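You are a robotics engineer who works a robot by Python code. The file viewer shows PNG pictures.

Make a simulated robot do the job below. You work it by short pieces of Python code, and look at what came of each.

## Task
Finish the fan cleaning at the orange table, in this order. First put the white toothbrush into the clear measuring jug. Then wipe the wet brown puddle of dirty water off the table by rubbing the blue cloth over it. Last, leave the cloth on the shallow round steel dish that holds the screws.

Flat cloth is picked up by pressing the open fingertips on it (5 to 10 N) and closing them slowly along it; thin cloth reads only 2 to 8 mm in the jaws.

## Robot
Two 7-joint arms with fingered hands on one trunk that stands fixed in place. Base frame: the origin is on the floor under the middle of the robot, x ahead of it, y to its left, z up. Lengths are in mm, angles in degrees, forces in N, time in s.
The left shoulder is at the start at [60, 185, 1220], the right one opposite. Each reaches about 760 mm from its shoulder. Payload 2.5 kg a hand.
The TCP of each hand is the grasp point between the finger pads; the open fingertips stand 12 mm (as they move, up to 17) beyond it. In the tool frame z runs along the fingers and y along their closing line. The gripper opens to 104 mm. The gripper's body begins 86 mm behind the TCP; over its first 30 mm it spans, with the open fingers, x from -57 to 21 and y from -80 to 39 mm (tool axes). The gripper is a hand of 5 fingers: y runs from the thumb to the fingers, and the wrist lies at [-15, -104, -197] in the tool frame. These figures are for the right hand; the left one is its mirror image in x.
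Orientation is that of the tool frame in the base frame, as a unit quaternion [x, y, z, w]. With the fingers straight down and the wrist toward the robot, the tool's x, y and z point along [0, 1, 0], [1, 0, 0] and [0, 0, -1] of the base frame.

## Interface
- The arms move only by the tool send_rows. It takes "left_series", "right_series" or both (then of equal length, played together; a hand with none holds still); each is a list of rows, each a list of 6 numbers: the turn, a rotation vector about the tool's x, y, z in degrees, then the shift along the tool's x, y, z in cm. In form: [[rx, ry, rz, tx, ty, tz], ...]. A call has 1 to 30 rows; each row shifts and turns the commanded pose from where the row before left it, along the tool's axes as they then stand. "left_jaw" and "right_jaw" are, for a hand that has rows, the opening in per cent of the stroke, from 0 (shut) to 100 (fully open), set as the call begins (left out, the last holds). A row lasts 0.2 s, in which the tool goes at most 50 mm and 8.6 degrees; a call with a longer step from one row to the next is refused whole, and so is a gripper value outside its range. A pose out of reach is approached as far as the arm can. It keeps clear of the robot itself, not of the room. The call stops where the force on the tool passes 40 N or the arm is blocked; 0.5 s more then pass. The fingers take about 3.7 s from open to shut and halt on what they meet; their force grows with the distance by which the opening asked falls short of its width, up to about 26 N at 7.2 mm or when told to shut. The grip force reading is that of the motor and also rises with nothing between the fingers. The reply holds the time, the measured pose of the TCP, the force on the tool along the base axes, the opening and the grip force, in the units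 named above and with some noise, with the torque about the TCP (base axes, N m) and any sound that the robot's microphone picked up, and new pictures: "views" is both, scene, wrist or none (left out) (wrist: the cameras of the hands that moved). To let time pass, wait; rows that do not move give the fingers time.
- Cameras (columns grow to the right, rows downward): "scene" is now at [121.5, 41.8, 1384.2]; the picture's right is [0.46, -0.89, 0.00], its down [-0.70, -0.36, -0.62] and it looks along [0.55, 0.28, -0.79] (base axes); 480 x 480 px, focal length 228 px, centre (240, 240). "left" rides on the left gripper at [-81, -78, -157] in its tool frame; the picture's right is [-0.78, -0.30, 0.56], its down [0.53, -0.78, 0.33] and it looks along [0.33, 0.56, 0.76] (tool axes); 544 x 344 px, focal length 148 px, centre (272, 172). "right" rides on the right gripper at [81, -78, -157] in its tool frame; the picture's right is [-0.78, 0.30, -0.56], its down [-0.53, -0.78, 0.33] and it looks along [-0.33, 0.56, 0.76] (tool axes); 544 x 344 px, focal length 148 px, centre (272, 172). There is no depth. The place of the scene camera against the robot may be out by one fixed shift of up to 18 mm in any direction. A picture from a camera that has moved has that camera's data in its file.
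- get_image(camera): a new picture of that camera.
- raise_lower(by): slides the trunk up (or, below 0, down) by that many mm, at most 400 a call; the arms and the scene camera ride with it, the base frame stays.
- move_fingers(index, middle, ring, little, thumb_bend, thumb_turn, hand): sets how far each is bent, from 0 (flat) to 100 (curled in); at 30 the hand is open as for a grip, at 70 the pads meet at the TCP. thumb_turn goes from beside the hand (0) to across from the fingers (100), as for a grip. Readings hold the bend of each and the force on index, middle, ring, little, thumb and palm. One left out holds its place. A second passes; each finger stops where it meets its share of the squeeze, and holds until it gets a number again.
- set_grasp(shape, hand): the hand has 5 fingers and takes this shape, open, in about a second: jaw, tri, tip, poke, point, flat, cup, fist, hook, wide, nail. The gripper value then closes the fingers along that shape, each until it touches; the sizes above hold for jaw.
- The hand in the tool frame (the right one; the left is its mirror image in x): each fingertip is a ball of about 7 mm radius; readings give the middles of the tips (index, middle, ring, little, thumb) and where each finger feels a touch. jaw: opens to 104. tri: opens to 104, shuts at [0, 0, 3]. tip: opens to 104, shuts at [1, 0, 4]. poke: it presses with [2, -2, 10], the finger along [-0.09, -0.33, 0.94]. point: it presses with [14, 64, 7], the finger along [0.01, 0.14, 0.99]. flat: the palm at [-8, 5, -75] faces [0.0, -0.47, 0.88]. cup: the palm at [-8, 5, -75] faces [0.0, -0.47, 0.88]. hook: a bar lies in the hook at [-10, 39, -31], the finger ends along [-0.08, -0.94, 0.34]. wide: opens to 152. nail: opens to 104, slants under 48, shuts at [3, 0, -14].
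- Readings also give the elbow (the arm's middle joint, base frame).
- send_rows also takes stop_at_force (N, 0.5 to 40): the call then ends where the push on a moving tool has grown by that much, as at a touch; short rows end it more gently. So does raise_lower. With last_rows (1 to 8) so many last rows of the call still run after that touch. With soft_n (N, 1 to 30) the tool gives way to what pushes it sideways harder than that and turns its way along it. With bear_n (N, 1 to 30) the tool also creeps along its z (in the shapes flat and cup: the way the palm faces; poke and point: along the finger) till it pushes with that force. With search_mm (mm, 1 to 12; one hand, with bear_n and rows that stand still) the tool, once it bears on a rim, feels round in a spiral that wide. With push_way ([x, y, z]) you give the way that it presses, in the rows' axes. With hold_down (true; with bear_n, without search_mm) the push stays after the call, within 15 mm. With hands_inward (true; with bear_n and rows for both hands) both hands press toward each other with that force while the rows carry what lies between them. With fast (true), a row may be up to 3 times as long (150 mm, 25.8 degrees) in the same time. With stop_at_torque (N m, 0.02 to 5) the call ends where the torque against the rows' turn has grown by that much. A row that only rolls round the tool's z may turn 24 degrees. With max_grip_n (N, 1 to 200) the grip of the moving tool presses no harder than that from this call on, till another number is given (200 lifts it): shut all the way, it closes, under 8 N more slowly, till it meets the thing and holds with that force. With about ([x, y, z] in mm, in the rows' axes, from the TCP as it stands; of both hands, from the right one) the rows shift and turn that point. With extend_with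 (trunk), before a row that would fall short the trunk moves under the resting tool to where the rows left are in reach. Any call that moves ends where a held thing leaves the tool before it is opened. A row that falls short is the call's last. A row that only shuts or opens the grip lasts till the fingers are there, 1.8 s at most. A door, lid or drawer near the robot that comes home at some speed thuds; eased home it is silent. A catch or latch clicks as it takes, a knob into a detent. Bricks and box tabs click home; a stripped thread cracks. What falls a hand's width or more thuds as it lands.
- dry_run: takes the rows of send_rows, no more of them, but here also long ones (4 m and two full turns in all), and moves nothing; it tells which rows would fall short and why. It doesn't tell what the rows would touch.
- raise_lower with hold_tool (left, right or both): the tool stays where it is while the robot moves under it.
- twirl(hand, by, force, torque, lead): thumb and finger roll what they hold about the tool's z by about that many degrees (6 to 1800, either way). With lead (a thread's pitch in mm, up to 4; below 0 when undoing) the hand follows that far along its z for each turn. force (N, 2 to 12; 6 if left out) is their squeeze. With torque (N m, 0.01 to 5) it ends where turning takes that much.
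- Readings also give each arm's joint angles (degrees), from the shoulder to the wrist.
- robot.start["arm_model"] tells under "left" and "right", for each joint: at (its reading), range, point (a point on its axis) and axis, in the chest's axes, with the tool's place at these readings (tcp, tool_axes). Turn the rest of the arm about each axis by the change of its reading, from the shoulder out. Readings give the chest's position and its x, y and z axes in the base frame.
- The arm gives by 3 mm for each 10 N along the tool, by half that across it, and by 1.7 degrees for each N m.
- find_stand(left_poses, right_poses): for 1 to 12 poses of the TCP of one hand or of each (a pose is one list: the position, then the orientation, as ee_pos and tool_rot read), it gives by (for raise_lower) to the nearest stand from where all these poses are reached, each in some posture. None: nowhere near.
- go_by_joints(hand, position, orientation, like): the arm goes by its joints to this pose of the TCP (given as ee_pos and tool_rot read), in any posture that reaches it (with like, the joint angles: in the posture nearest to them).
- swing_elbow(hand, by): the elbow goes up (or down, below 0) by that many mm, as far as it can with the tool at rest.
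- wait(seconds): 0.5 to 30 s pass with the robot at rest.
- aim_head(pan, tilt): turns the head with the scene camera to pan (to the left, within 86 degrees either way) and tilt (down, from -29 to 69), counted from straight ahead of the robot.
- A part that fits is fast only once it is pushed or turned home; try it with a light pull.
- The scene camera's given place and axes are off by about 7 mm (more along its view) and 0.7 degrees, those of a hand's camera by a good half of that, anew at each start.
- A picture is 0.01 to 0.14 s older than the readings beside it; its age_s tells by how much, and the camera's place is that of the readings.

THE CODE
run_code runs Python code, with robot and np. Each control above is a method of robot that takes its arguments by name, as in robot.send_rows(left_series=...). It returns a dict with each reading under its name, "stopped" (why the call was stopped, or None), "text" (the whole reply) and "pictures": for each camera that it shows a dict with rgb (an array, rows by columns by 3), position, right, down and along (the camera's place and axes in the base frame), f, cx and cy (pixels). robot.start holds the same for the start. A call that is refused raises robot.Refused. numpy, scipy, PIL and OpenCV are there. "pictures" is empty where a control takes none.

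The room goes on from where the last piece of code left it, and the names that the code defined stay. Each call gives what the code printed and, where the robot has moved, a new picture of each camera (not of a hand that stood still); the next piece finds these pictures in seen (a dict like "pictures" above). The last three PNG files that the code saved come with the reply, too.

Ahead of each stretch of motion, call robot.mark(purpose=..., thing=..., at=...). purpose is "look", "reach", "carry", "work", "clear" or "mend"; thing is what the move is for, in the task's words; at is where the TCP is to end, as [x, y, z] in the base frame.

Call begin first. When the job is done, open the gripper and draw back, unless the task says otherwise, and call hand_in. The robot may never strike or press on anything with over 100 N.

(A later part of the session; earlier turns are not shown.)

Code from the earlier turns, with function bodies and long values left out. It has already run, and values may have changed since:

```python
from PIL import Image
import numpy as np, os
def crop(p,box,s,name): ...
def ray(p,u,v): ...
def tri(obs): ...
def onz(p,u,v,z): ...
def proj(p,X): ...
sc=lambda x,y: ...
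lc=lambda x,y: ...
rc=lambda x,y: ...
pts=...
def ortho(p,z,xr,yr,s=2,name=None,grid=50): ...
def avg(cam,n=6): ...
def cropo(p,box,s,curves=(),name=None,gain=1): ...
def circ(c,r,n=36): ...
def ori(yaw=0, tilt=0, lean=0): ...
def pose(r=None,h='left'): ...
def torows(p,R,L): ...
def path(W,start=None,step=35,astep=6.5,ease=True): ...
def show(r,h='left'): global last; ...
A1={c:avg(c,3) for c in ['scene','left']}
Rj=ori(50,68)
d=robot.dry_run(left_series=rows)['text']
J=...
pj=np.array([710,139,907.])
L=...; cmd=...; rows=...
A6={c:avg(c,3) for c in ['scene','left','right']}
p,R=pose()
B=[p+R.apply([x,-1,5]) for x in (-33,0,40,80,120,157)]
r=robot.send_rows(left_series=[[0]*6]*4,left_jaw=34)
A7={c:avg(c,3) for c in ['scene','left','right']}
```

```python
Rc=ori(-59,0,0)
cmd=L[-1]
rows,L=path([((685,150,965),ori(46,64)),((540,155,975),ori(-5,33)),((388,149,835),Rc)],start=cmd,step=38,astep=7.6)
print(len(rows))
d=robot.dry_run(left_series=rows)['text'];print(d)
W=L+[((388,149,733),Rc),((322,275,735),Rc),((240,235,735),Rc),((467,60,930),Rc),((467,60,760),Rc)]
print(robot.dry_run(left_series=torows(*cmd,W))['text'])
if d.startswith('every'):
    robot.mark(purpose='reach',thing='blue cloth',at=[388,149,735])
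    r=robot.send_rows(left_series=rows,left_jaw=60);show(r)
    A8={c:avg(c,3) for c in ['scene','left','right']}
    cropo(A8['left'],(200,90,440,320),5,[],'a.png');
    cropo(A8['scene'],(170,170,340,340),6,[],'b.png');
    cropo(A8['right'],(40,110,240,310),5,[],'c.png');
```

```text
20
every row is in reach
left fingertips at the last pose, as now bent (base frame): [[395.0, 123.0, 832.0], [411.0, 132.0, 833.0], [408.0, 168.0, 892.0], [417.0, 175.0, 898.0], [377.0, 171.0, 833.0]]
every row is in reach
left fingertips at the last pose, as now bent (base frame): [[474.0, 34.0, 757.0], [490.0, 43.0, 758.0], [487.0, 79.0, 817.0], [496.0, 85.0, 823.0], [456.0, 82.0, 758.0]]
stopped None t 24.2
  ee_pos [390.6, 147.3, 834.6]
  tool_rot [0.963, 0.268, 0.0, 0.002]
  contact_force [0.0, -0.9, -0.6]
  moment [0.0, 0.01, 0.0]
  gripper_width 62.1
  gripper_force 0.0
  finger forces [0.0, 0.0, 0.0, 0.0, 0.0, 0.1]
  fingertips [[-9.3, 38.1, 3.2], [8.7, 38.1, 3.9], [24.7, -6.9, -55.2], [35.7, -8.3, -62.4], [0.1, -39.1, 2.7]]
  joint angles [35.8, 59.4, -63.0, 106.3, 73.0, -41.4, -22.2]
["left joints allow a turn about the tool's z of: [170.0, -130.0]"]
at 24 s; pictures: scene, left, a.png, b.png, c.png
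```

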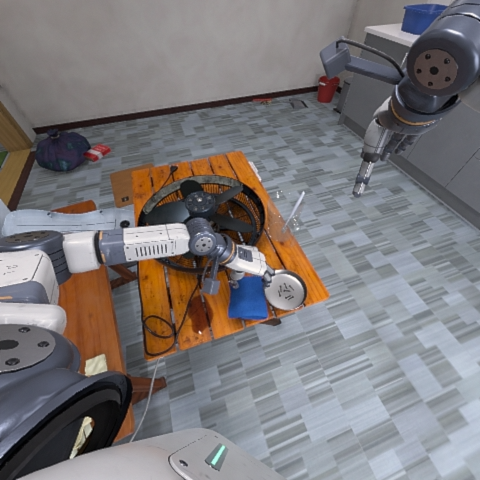

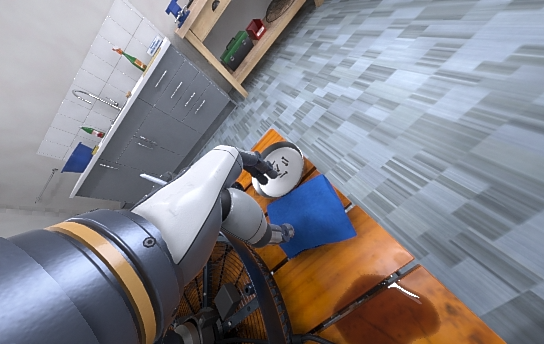

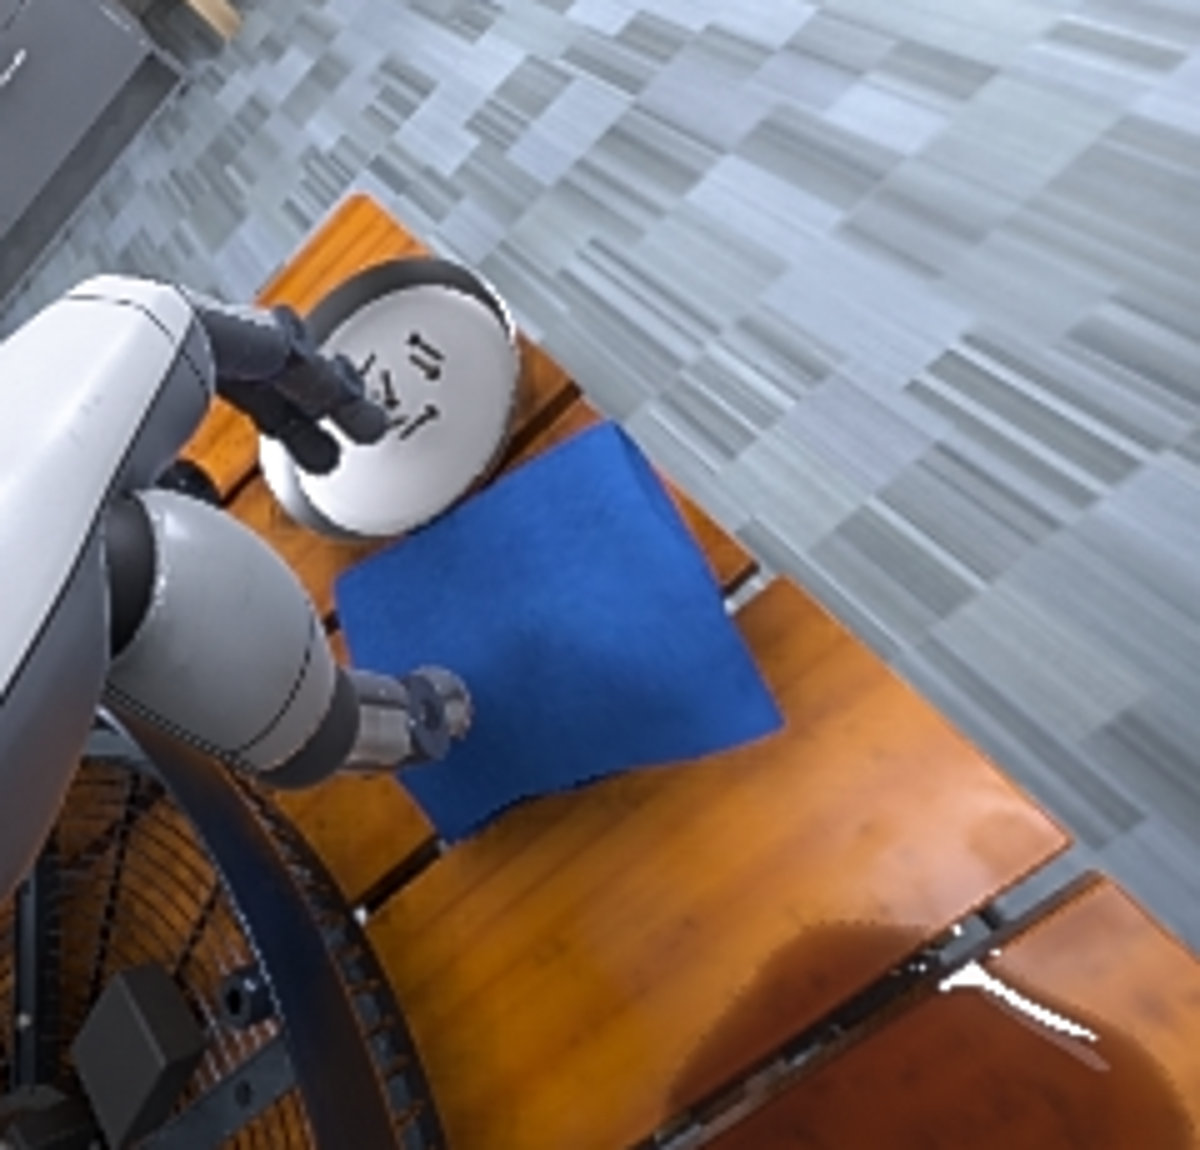

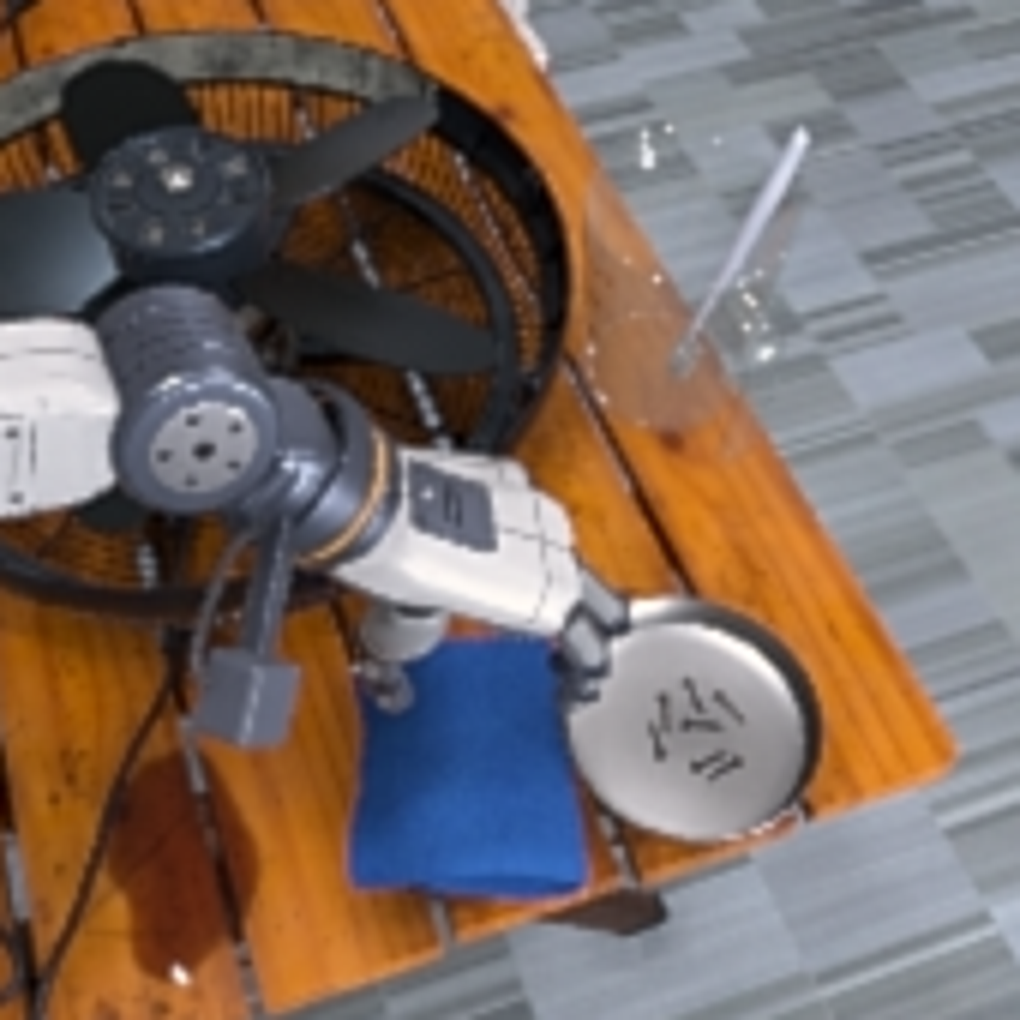

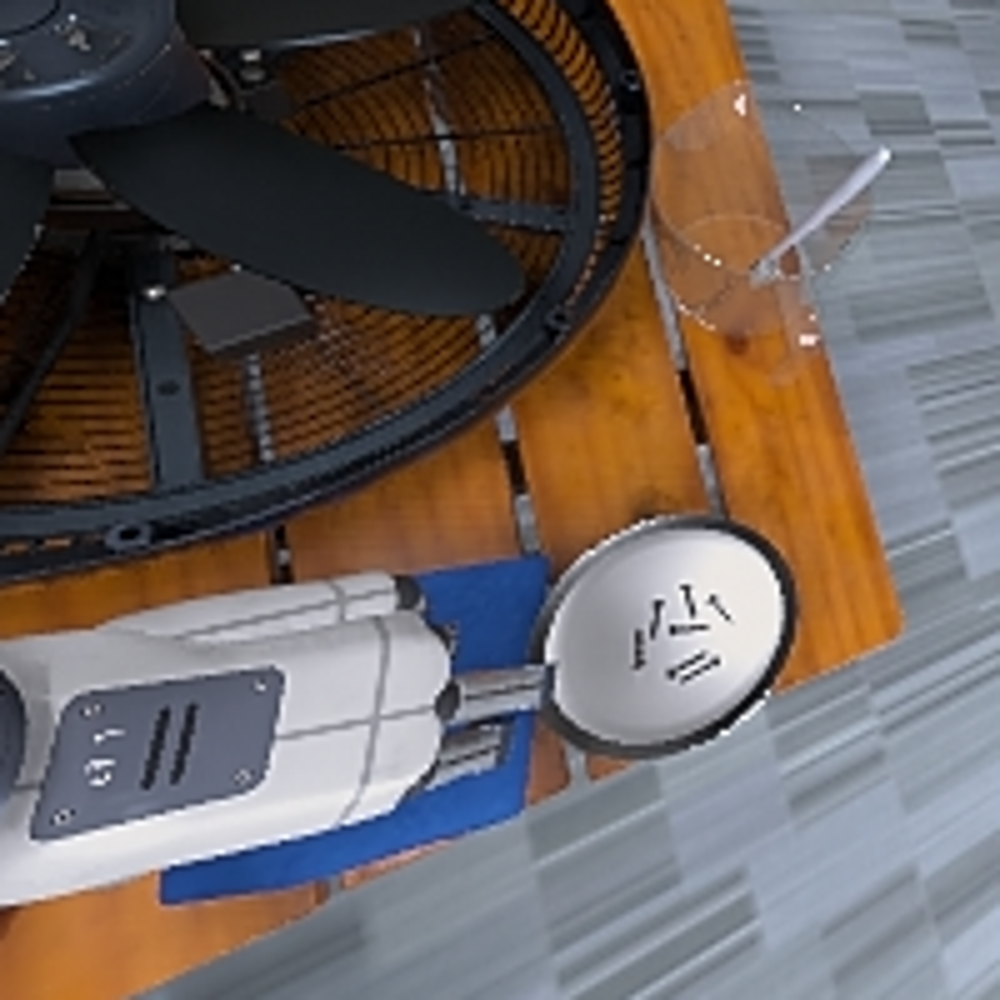

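```python
l8=lambda x,y:(A8['left'],200+x/5,90+y/5)
l1=lambda x,y:(A1['left'],210+x/7,10+y/7)
print('FR',tri(pts['clothFR']+[l8(335,580),l1(710,522)]))
print('FL',tri(pts['clothFL']+[l8(447,845),l1(692,790)]))
print('NL',tri(pts['clothNL']+[l8(783,722),l1(1122,665)]))
print('NR',tri(pts['clothNR']+[l8(615,422),l1(1162,385)]))
ortho(A8['left'],720,(200,540),(0,360),3,'a.png',grid=20)
ortho(A1['left'],720,(200,540),(0,360),3,'b.png',grid=20);
```

```text
FR (array([476.2, 143.3, 733.9]), [0.7, 2.5, 2.2, 2.1, 2.5])
FL (array([415.4, 230.3, 723. ]), [2.1, 2.4, 1.2, 1.9, 1.5])
NL (array([307.3, 172.8, 746.9]), [0.2, 0.8, 1.9, 0.4, 1.6])
NR (array([363.5,  74.1, 726.1]), [1.9, 0.4, 2.8, 2.8, 2.3])
at 24 s; pictures: a.png, b.png
```

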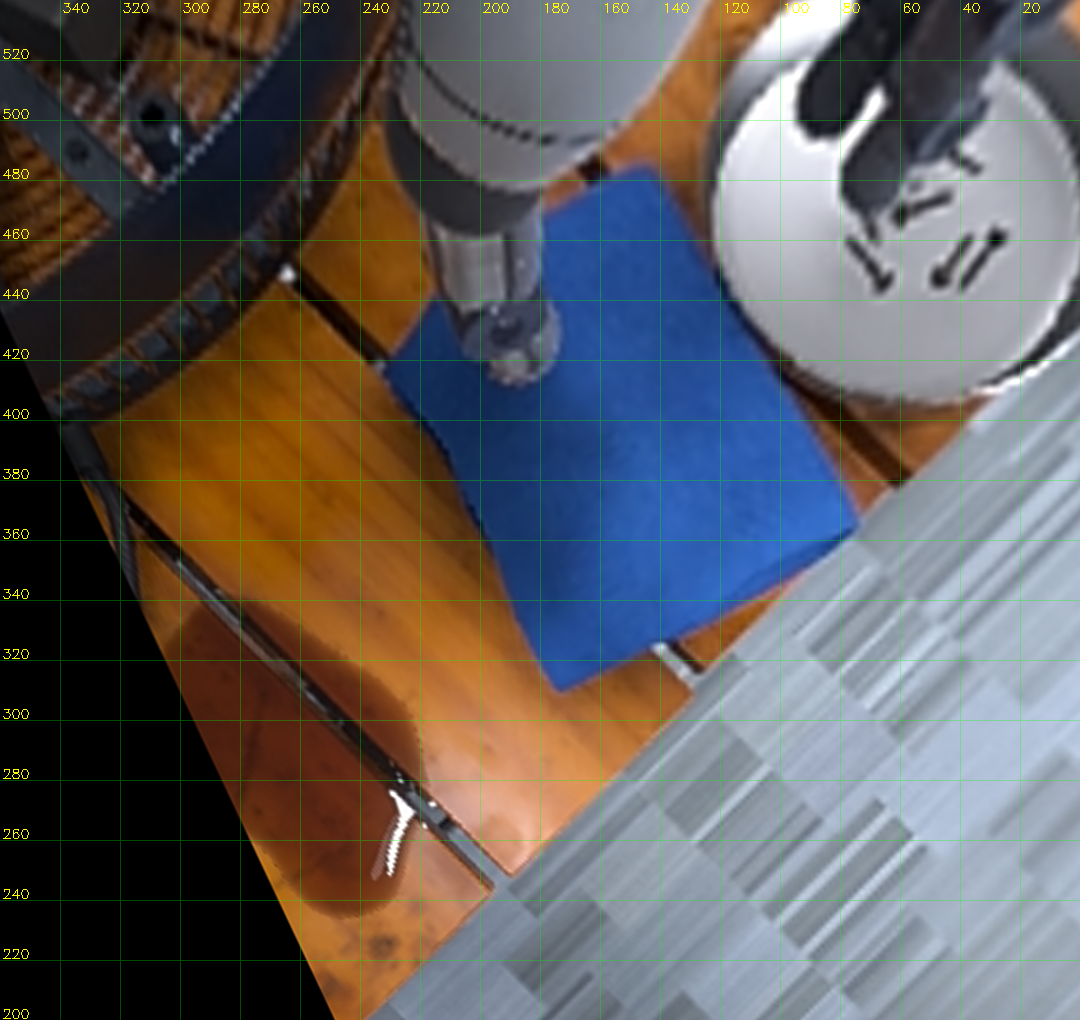

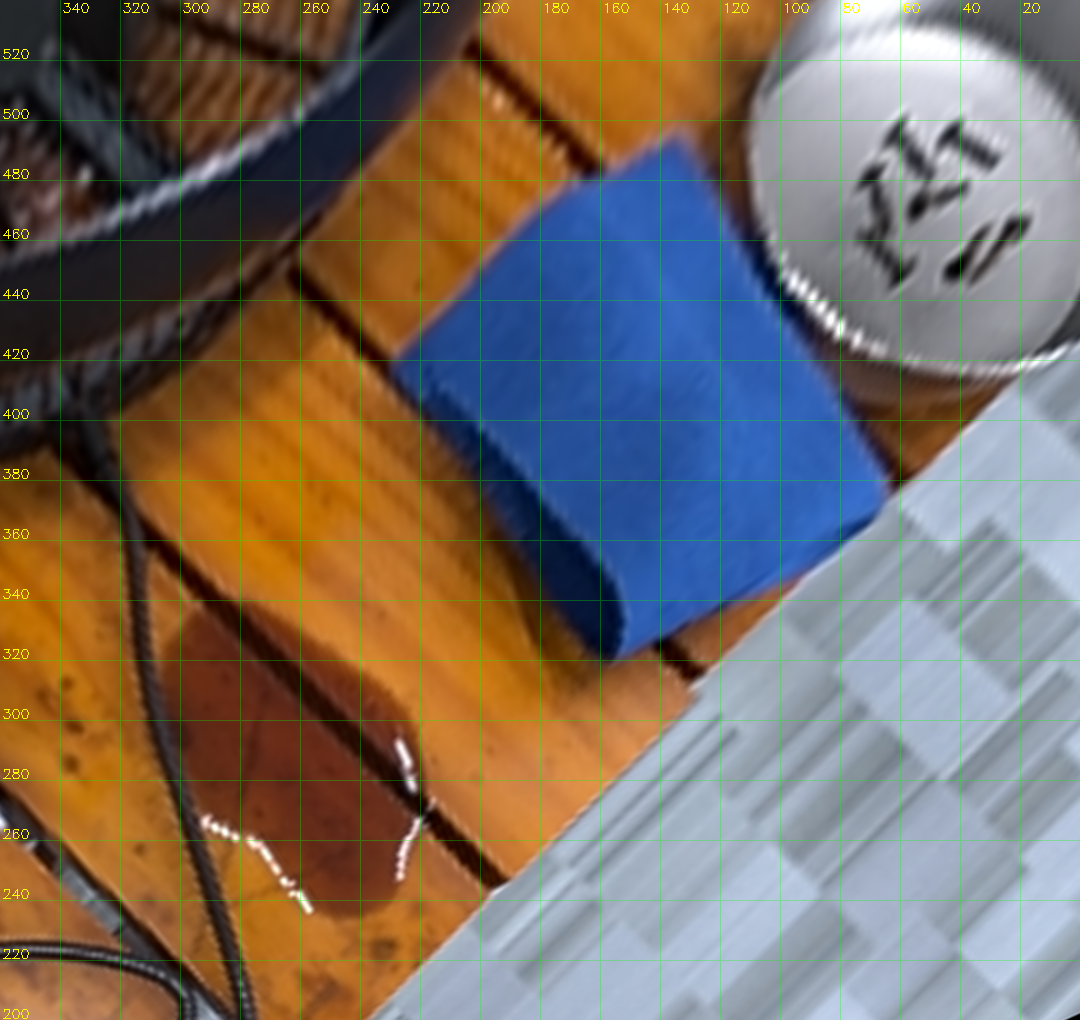

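```python
robot.mark(purpose='reach',thing='blue cloth',at=[385,151,735])
r=robot.set_grasp(shape='jaw',hand='left');show(r)
cmd=L[-1]
rows,L=path([((385,151,775),Rc)],start=cmd,step=13)
r=robot.send_rows(left_series=rows,left_jaw=56,max_grip_n=200);show(r)
if not r['stopped']:
    cmd=L[-1];rows,L=path([((385,151,728),Rc)],start=cmd,step=4,ease=False)
    r=robot.send_rows(left_series=rows,stop_at_force=5);show(r)
A9={c:avg(c,2) for c in ['scene','left','right']}
cropo(A9['left'],(200,90,440,320),5,[],'a.png');
cropo(A9['scene'],(190,240,320,340),8,[],'b.png');
```

```text
stopped None t 25.1
  ee_pos [390.6, 147.6, 834.9]
  tool_rot [0.963, 0.269, -0.001, 0.001]
  contact_force [0.5, 0.4, -0.8]
  moment [-0.03, -0.01, 0.0]
  gripper_width 95.5
  gripper_force 0.1
  finger forces [0.1, 0.0, 0.0, 0.0, 0.0, 0.0]
  fingertips [[-4.8, 58.2, 2.9], [11.0, 59.5, 4.1], [28.7, 53.0, 1.6], [43.9, 47.4, -14.1], [0.8, -59.6, 2.3]]
  joint angles [35.8, 59.4, -63.0, 106.3, 73.1, -41.5, -22.2]
[]
stopped None t 27.2
  ee_pos [387.3, 150.6, 777.1]
  tool_rot [0.963, 0.269, -0.001, 0.002]
  contact_force [-0.2, 0.6, -0.3]
  moment [-0.04, 0.05, 0.01]
  gripper_width 57.9
  gripper_force 0.0
  finger forces [0.0, 0.1, 0.0, 0.1, 0.0, 0.1]
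  fingertips [[-6.5, 36.4, 4.1], [11.1, 35.6, 4.4], [27.3, 36.9, 0.0], [42.1, 39.2, -12.2], [0.2, -37.4, 3.3]]
  joint angles [31.1, 54.6, -65.2, 96.6, 73.5, -34.6, -29.8]
["left joints allow a turn about the tool's z of: [160.0, -160.0]"]
stopped stopped in row 11 (left hand): the force on the tool changed by as much as was asked; the commanded pose now lies on the row's line, as far along as the tool got t 30.0
  ee_pos [387.9, 150.2, 740.5]
  tool_rot [0.963, 0.269, 0.0, 0.004]
  contact_force [0.3, 1.0, 1.2]
  moment [-0.01, -0.03, 0.01]
  gripper_width 58.4
  gripper_force 0.1
  finger forces [0.0, 0.5, 0.0, 0.0, 0.1, 0.0]
  fingertips [[-6.5, 36.4, 4.1], [11.1, 35.6, 4.4], [27.3, 36.9, 0.0], [42.1, 39.2, -12.2], [0.2, -37.4, 3.3]]
  joint angles [29.1, 50.3, -66.1, 88.8, 76.1, -31.0, -36.5]
['left_touch: [-, [12.2, 50.5, -1.6], -, -, -]', "left joints allow a turn about the tool's z of: [150.0, 0.0]", "stopped in row 11 (left hand): the force on the tool changed by as much as was asked; the commanded pose now lies on the row's line, as far along as the tool got"]
at 30 s; pictures: scene, left, a.png, b.png
```

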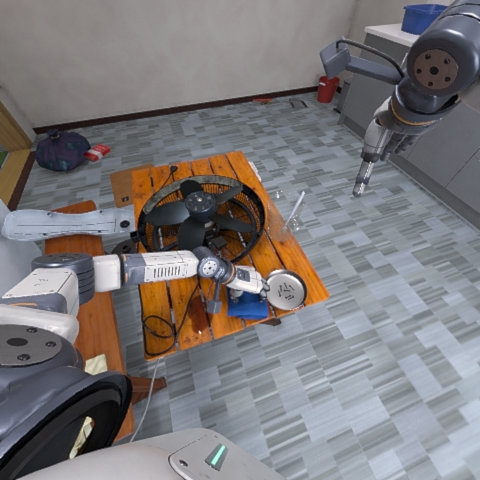

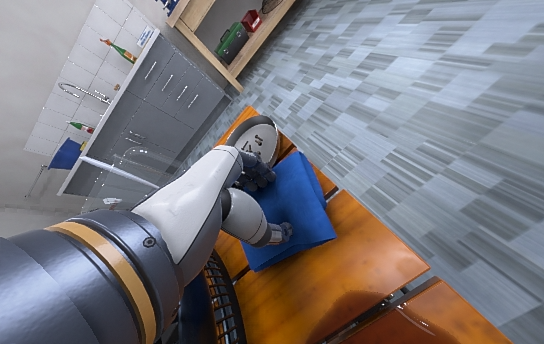

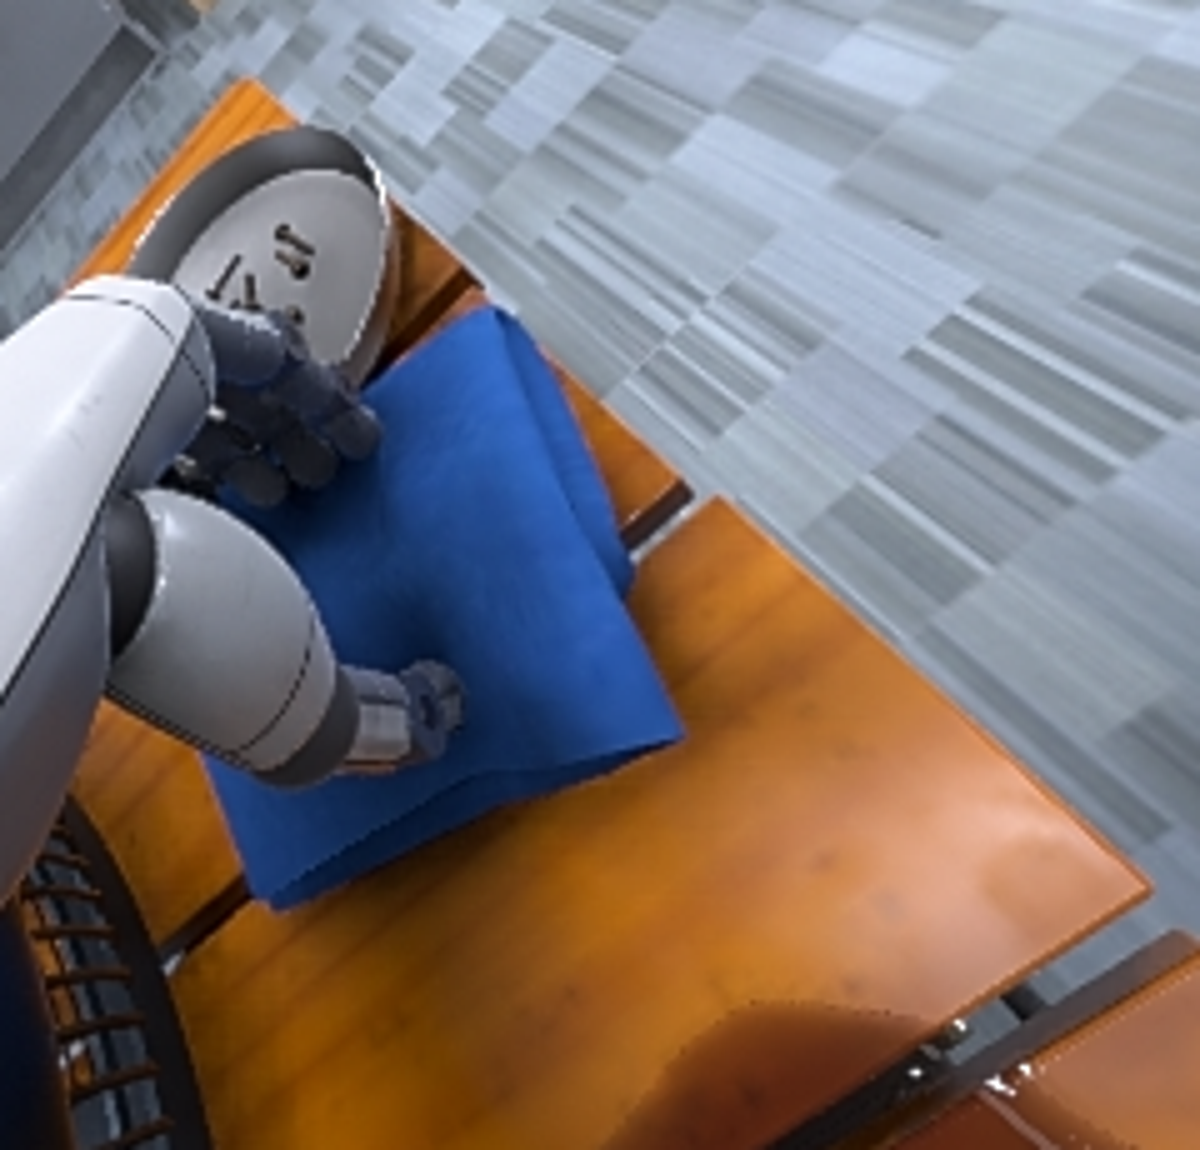

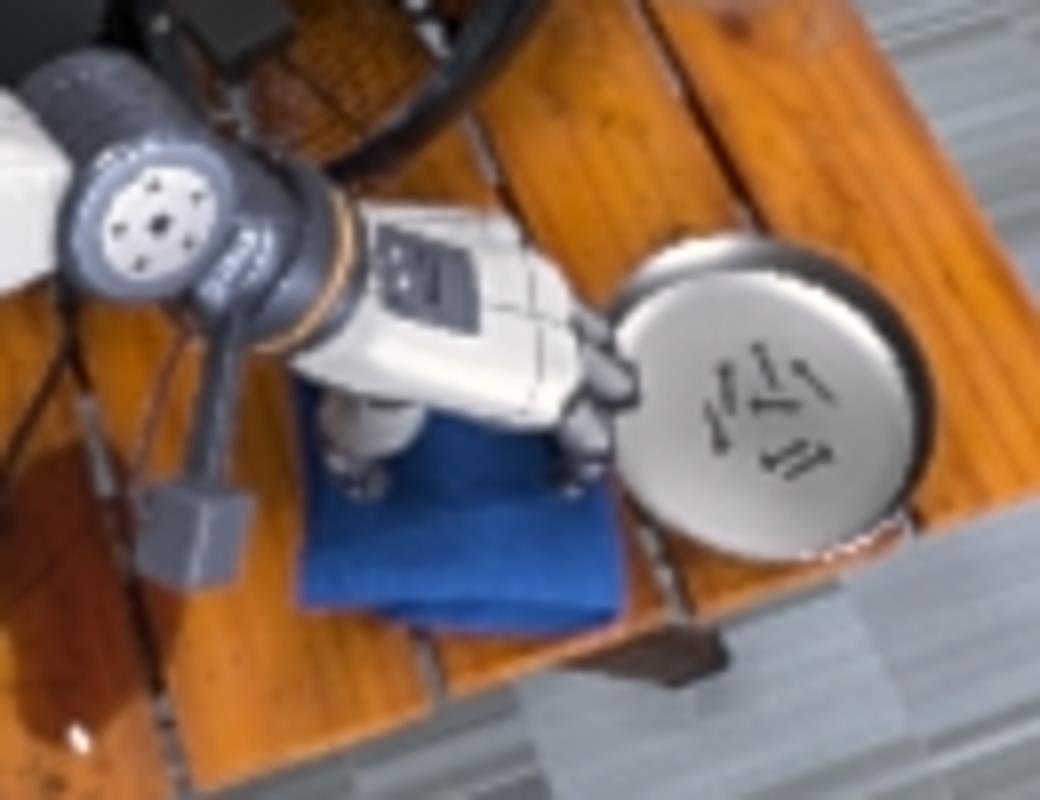

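```python
robot.mark(purpose='mend',thing='blue cloth',at=[384,156,735])
r=robot.send_rows(left_series=[[0,0,0,-0.05,-0.35,0],[0,0,0,-0.05,-0.3,0]],left_jaw=50);show(r)
r=robot.send_rows(left_series=[[0,0,0,0,0,0.2]]*6,stop_at_force=6);show(r)
A10={c:avg(c,2) for c in ['scene','left','right']}
D=[circ((467,60,742),66,24)]
cropo(A10['left'],(200,90,440,320),5,D,'a.png');
Image.fromarray(np.hstack([cropo(A8['right'],(120,195,220,285),6,D),cropo(A10['right'],(120,195,220,285),6,D)])).save('b.png')
```

```text
stopped None t 30.9
  ee_pos [381.6, 155.2, 740.7]
  tool_rot [0.963, 0.27, -0.001, 0.002]
  contact_force [0.1, -0.9, 0.9]
  moment [-0.01, 0.01, 0.03]
  gripper_width 30.7
  gripper_force 4.5
  finger forces [0.1, 0.0, 0.0, 0.0, 0.0, 0.0]
  fingertips [[-5.5, 20.7, 2.3], [10.7, 23.0, 2.5], [28.5, 21.0, 0.4], [42.2, 23.0, -11.1], [-0.3, -12.1, 0.4]]
  joint angles [28.3, 51.6, -66.0, 89.9, 76.6, -30.6, -36.9]
["left joints allow a turn about the tool's z of: [150.0, 0.0]"]
stopped stopped in row 5 (left hand): the force on the tool changed by as much as was asked; the commanded pose now lies on the row's line, as far along as the tool got t 32.8
  ee_pos [383.7, 154.7, 738.7]
  tool_rot [0.963, 0.269, 0.001, 0.004]
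  contact_force [-0.3, -0.7, 2.8]
  moment [-0.08, -0.01, -0.01]
  gripper_width 24.5
  gripper_force 0.3
  finger forces [0.0, 0.0, 0.0, 0.1, 0.0, 0.0]
  fingertips [[-5.4, 19.2, 4.8], [11.0, 20.3, 4.3], [28.0, 13.8, 0.1], [43.0, 16.9, -11.8], [0.2, -19.7, 3.2]]
  joint angles [28.2, 51.2, -66.0, 89.1, 77.1, -30.3, -37.8]
["left joints allow a turn about the tool's z of: [150.0, 0.0]", "stopped in row 5 (left hand): the force on the tool changed by as much as was asked; the commanded pose now lies on the row's line, as far along as the tool got"]
at 33 s; pictures: scene, left, a.png, b.png
```

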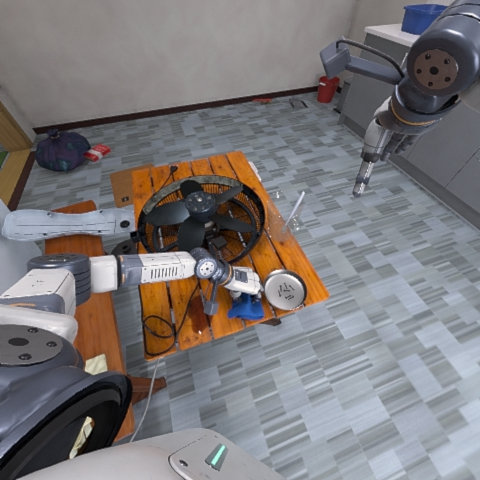

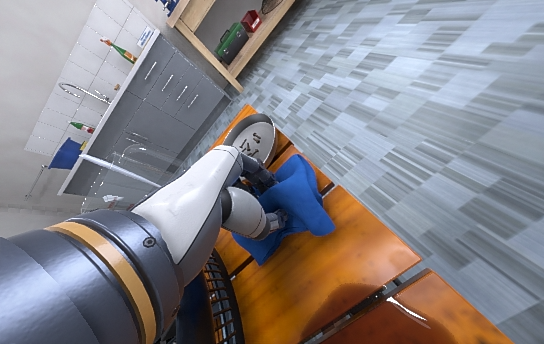

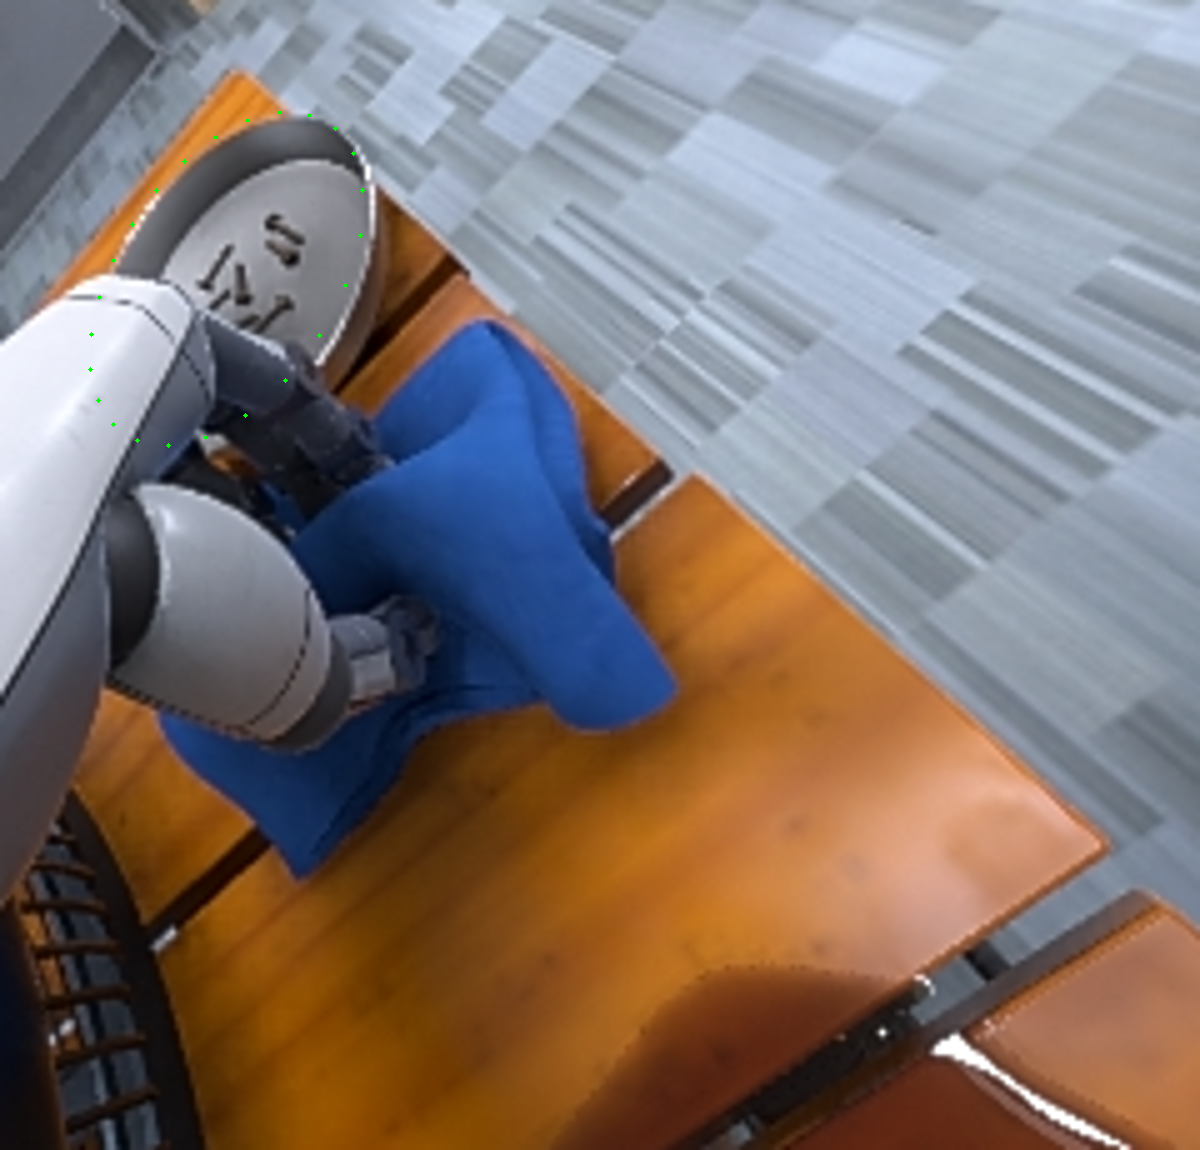

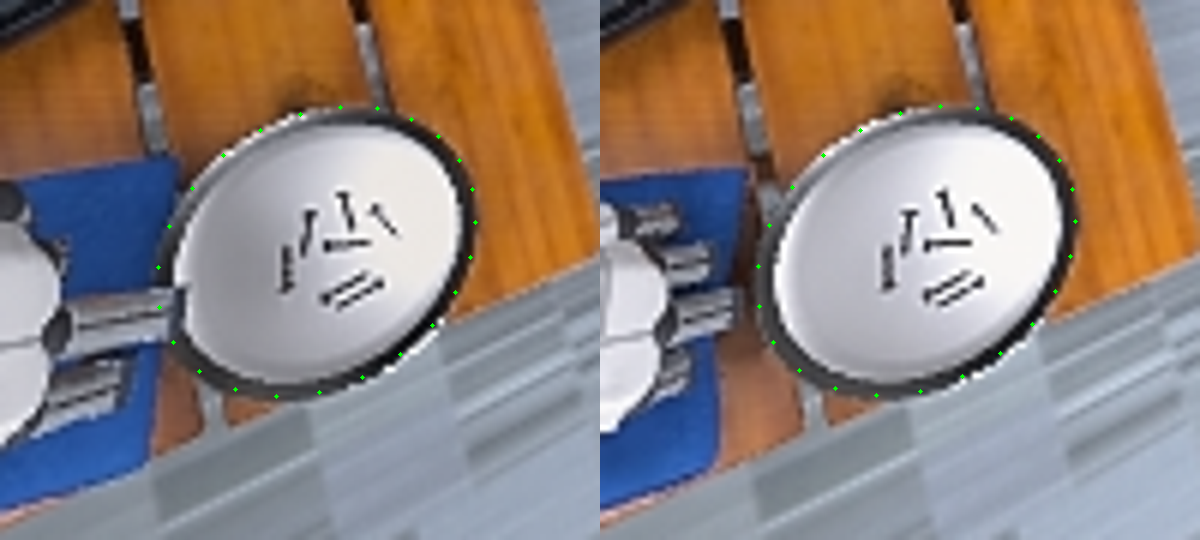

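```python
robot.mark(purpose='reach',thing='blue cloth',at=[384,155,737])
r=robot.send_rows(left_series=[[0]*6]*8,left_jaw=0,bear_n=7);show(r)
A11={c:avg(c,2) for c in ['scene','left','right']}
cropo(A11['left'],(200,90,440,320),5,[],'a.png');
Image.fromarray(np.hstack([cropo(A11['scene'],(200,250,300,340),7),cropo(A11['right'],(60,205,180,295),7)])).save('b.png')
```

```text
stopped None t 35.2
  ee_pos [383.2, 155.0, 737.7]
  tool_rot [0.963, 0.269, 0.002, 0.006]
  contact_force [-0.1, -0.5, 6.5]
  moment [-0.09, -0.03, -0.04]
  gripper_width 11.3
  gripper_force 26.3
  finger forces [0.0, 0.1, 0.0, 0.0, 0.0, 0.0]
  fingertips [[-4.3, 14.7, 3.6], [11.7, 14.0, 4.4], [26.9, 9.5, -0.1], [42.9, 9.7, -11.8], [0.4, -10.0, 2.1]]
  joint angles [28.1, 50.9, -65.9, 88.6, 77.9, -30.1, -38.8]
["left joints allow a turn about the tool's z of: [150.0, 0.0]"]
at 35 s; pictures: scene, left, a.png, b.png
```

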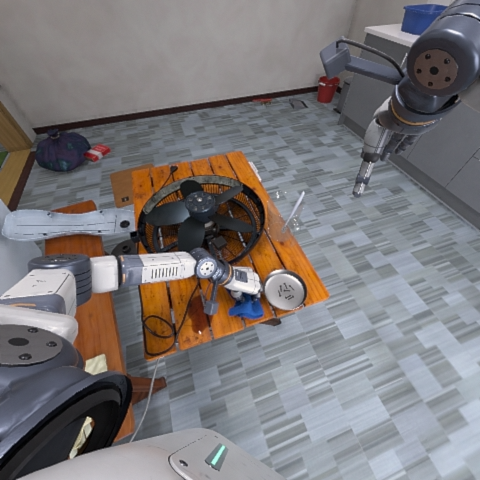

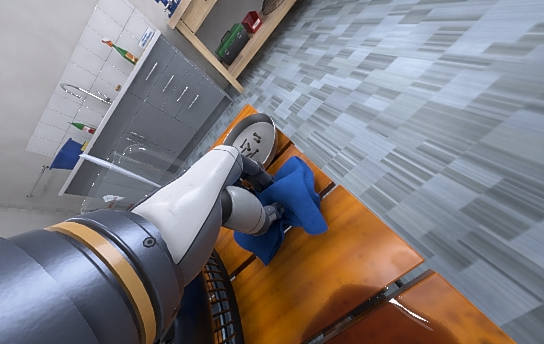

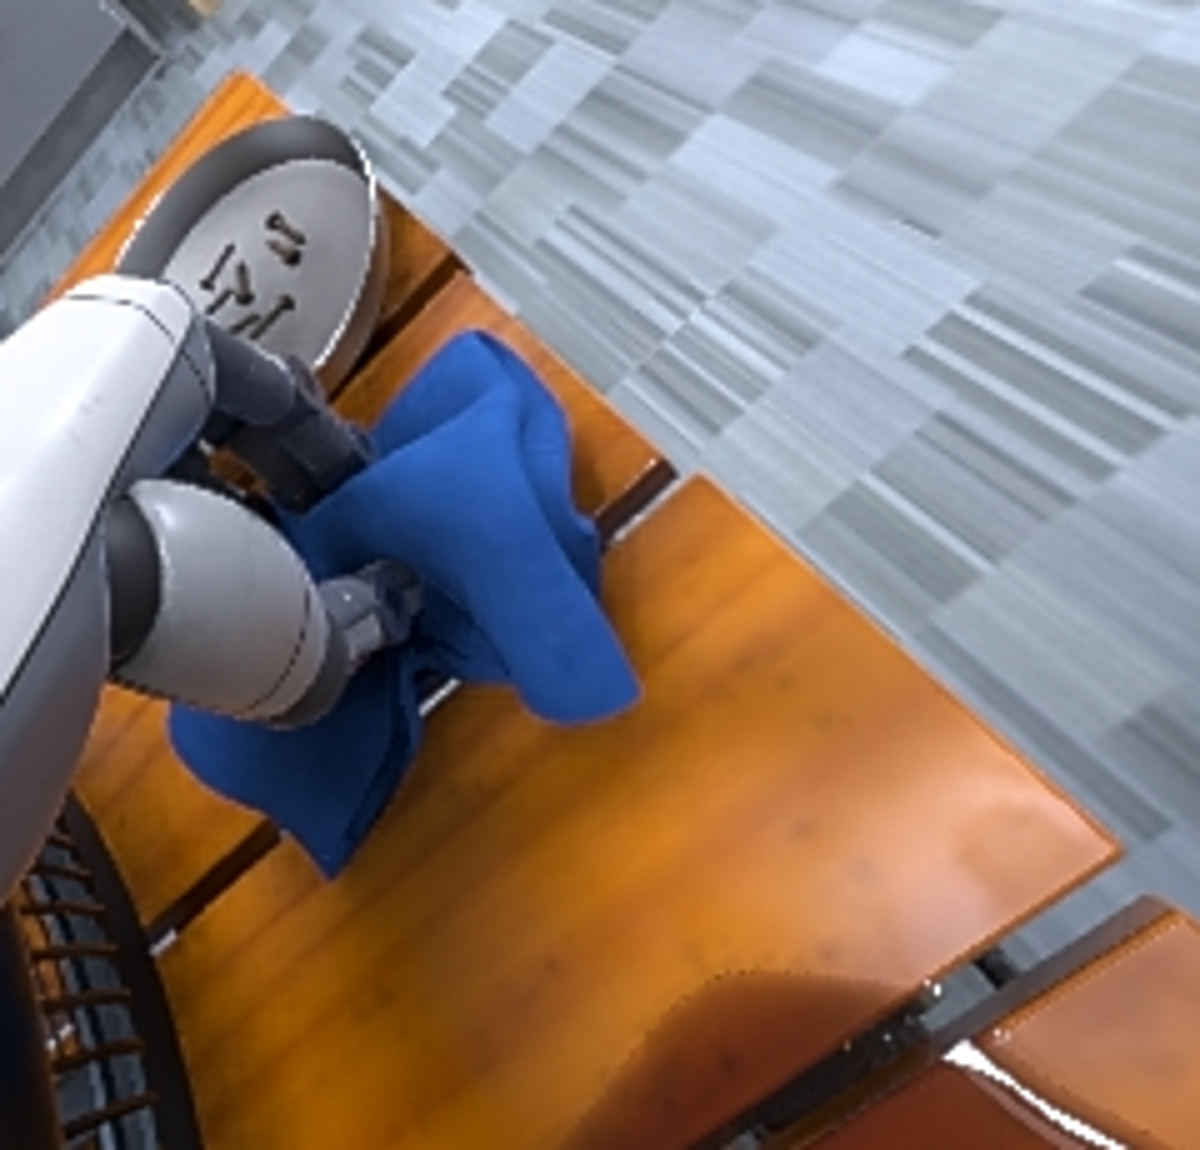

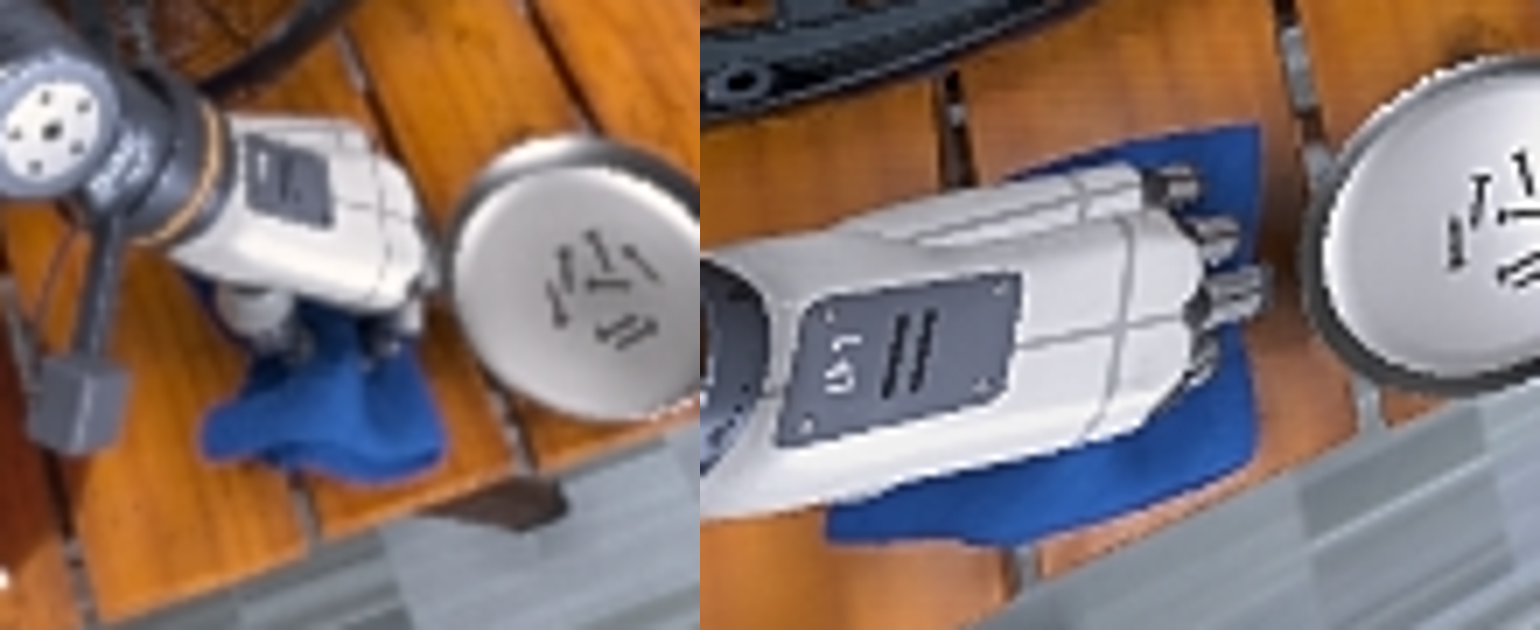

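```python
Rw=ori(-70,0,0)
p,R=pose();cmd=(p-[0,0,2],Rc)
rows,L=path([((378,159,762),Rc),((330,198,768),ori(-66)),((298,226,752),Rw)],start=cmd,step=18)
W=L+[((x,y,736),Rw) for x,y in [(298,226),(242,226),(230,242),(314,255),(314,268),(232,255),(245,272),(312,286)]]
d=robot.dry_run(left_series=torows(*cmd,W))['text'];print(d)
if d.startswith('every'):
    robot.mark(purpose='carry',thing='blue cloth',at=[298,226,738])
    r=robot.send_rows(left_series=rows);show(r);print(r['left_elbow'])
    A12={c:avg(c,2) for c in ['scene','left','right']}
    cropo(A12['left'],(180,110,420,340),5,[],'a.png');
    Image.fromarray(np.hstack([cropo(A12['scene'],(150,260,270,360),6),cropo(A12['right'],(0,225,140,325),6)])).save('b.png')
```

```text
every row is in reach
left fingertips at the last pose, as now bent (base frame): [[313.0, 273.0, 731.0], [327.0, 278.0, 731.0], [340.0, 288.0, 735.0], [355.0, 293.0, 747.0], [308.0, 296.0, 733.0]]
stopped None t 37.8
  ee_pos [297.0, 226.9, 751.3]
  tool_rot [0.985, 0.174, -0.001, 0.001]
  contact_force [-0.2, -0.3, -0.1]
  moment [-0.04, 0.01, 0.0]
  gripper_width 2.5
  gripper_force 25.6
  finger forces [0.0, 0.1, 0.1, 0.0, 0.1, 0.0]
  fingertips [[-9.4, 13.0, 5.1], [10.8, 8.2, 2.2], [26.8, 3.0, 1.0], [43.2, 5.2, -11.8], [-5.1, -10.6, 3.7]]
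  joint angles [16.5, 69.1, -62.3, 98.6, 102.9, -29.3, -71.5]
["left joints allow a turn about the tool's z of: [210.0, -10.0]"]
[99.6, 431.3, 1113.3]
at 40 s; pictures: scene, left, a.png, b.png
```

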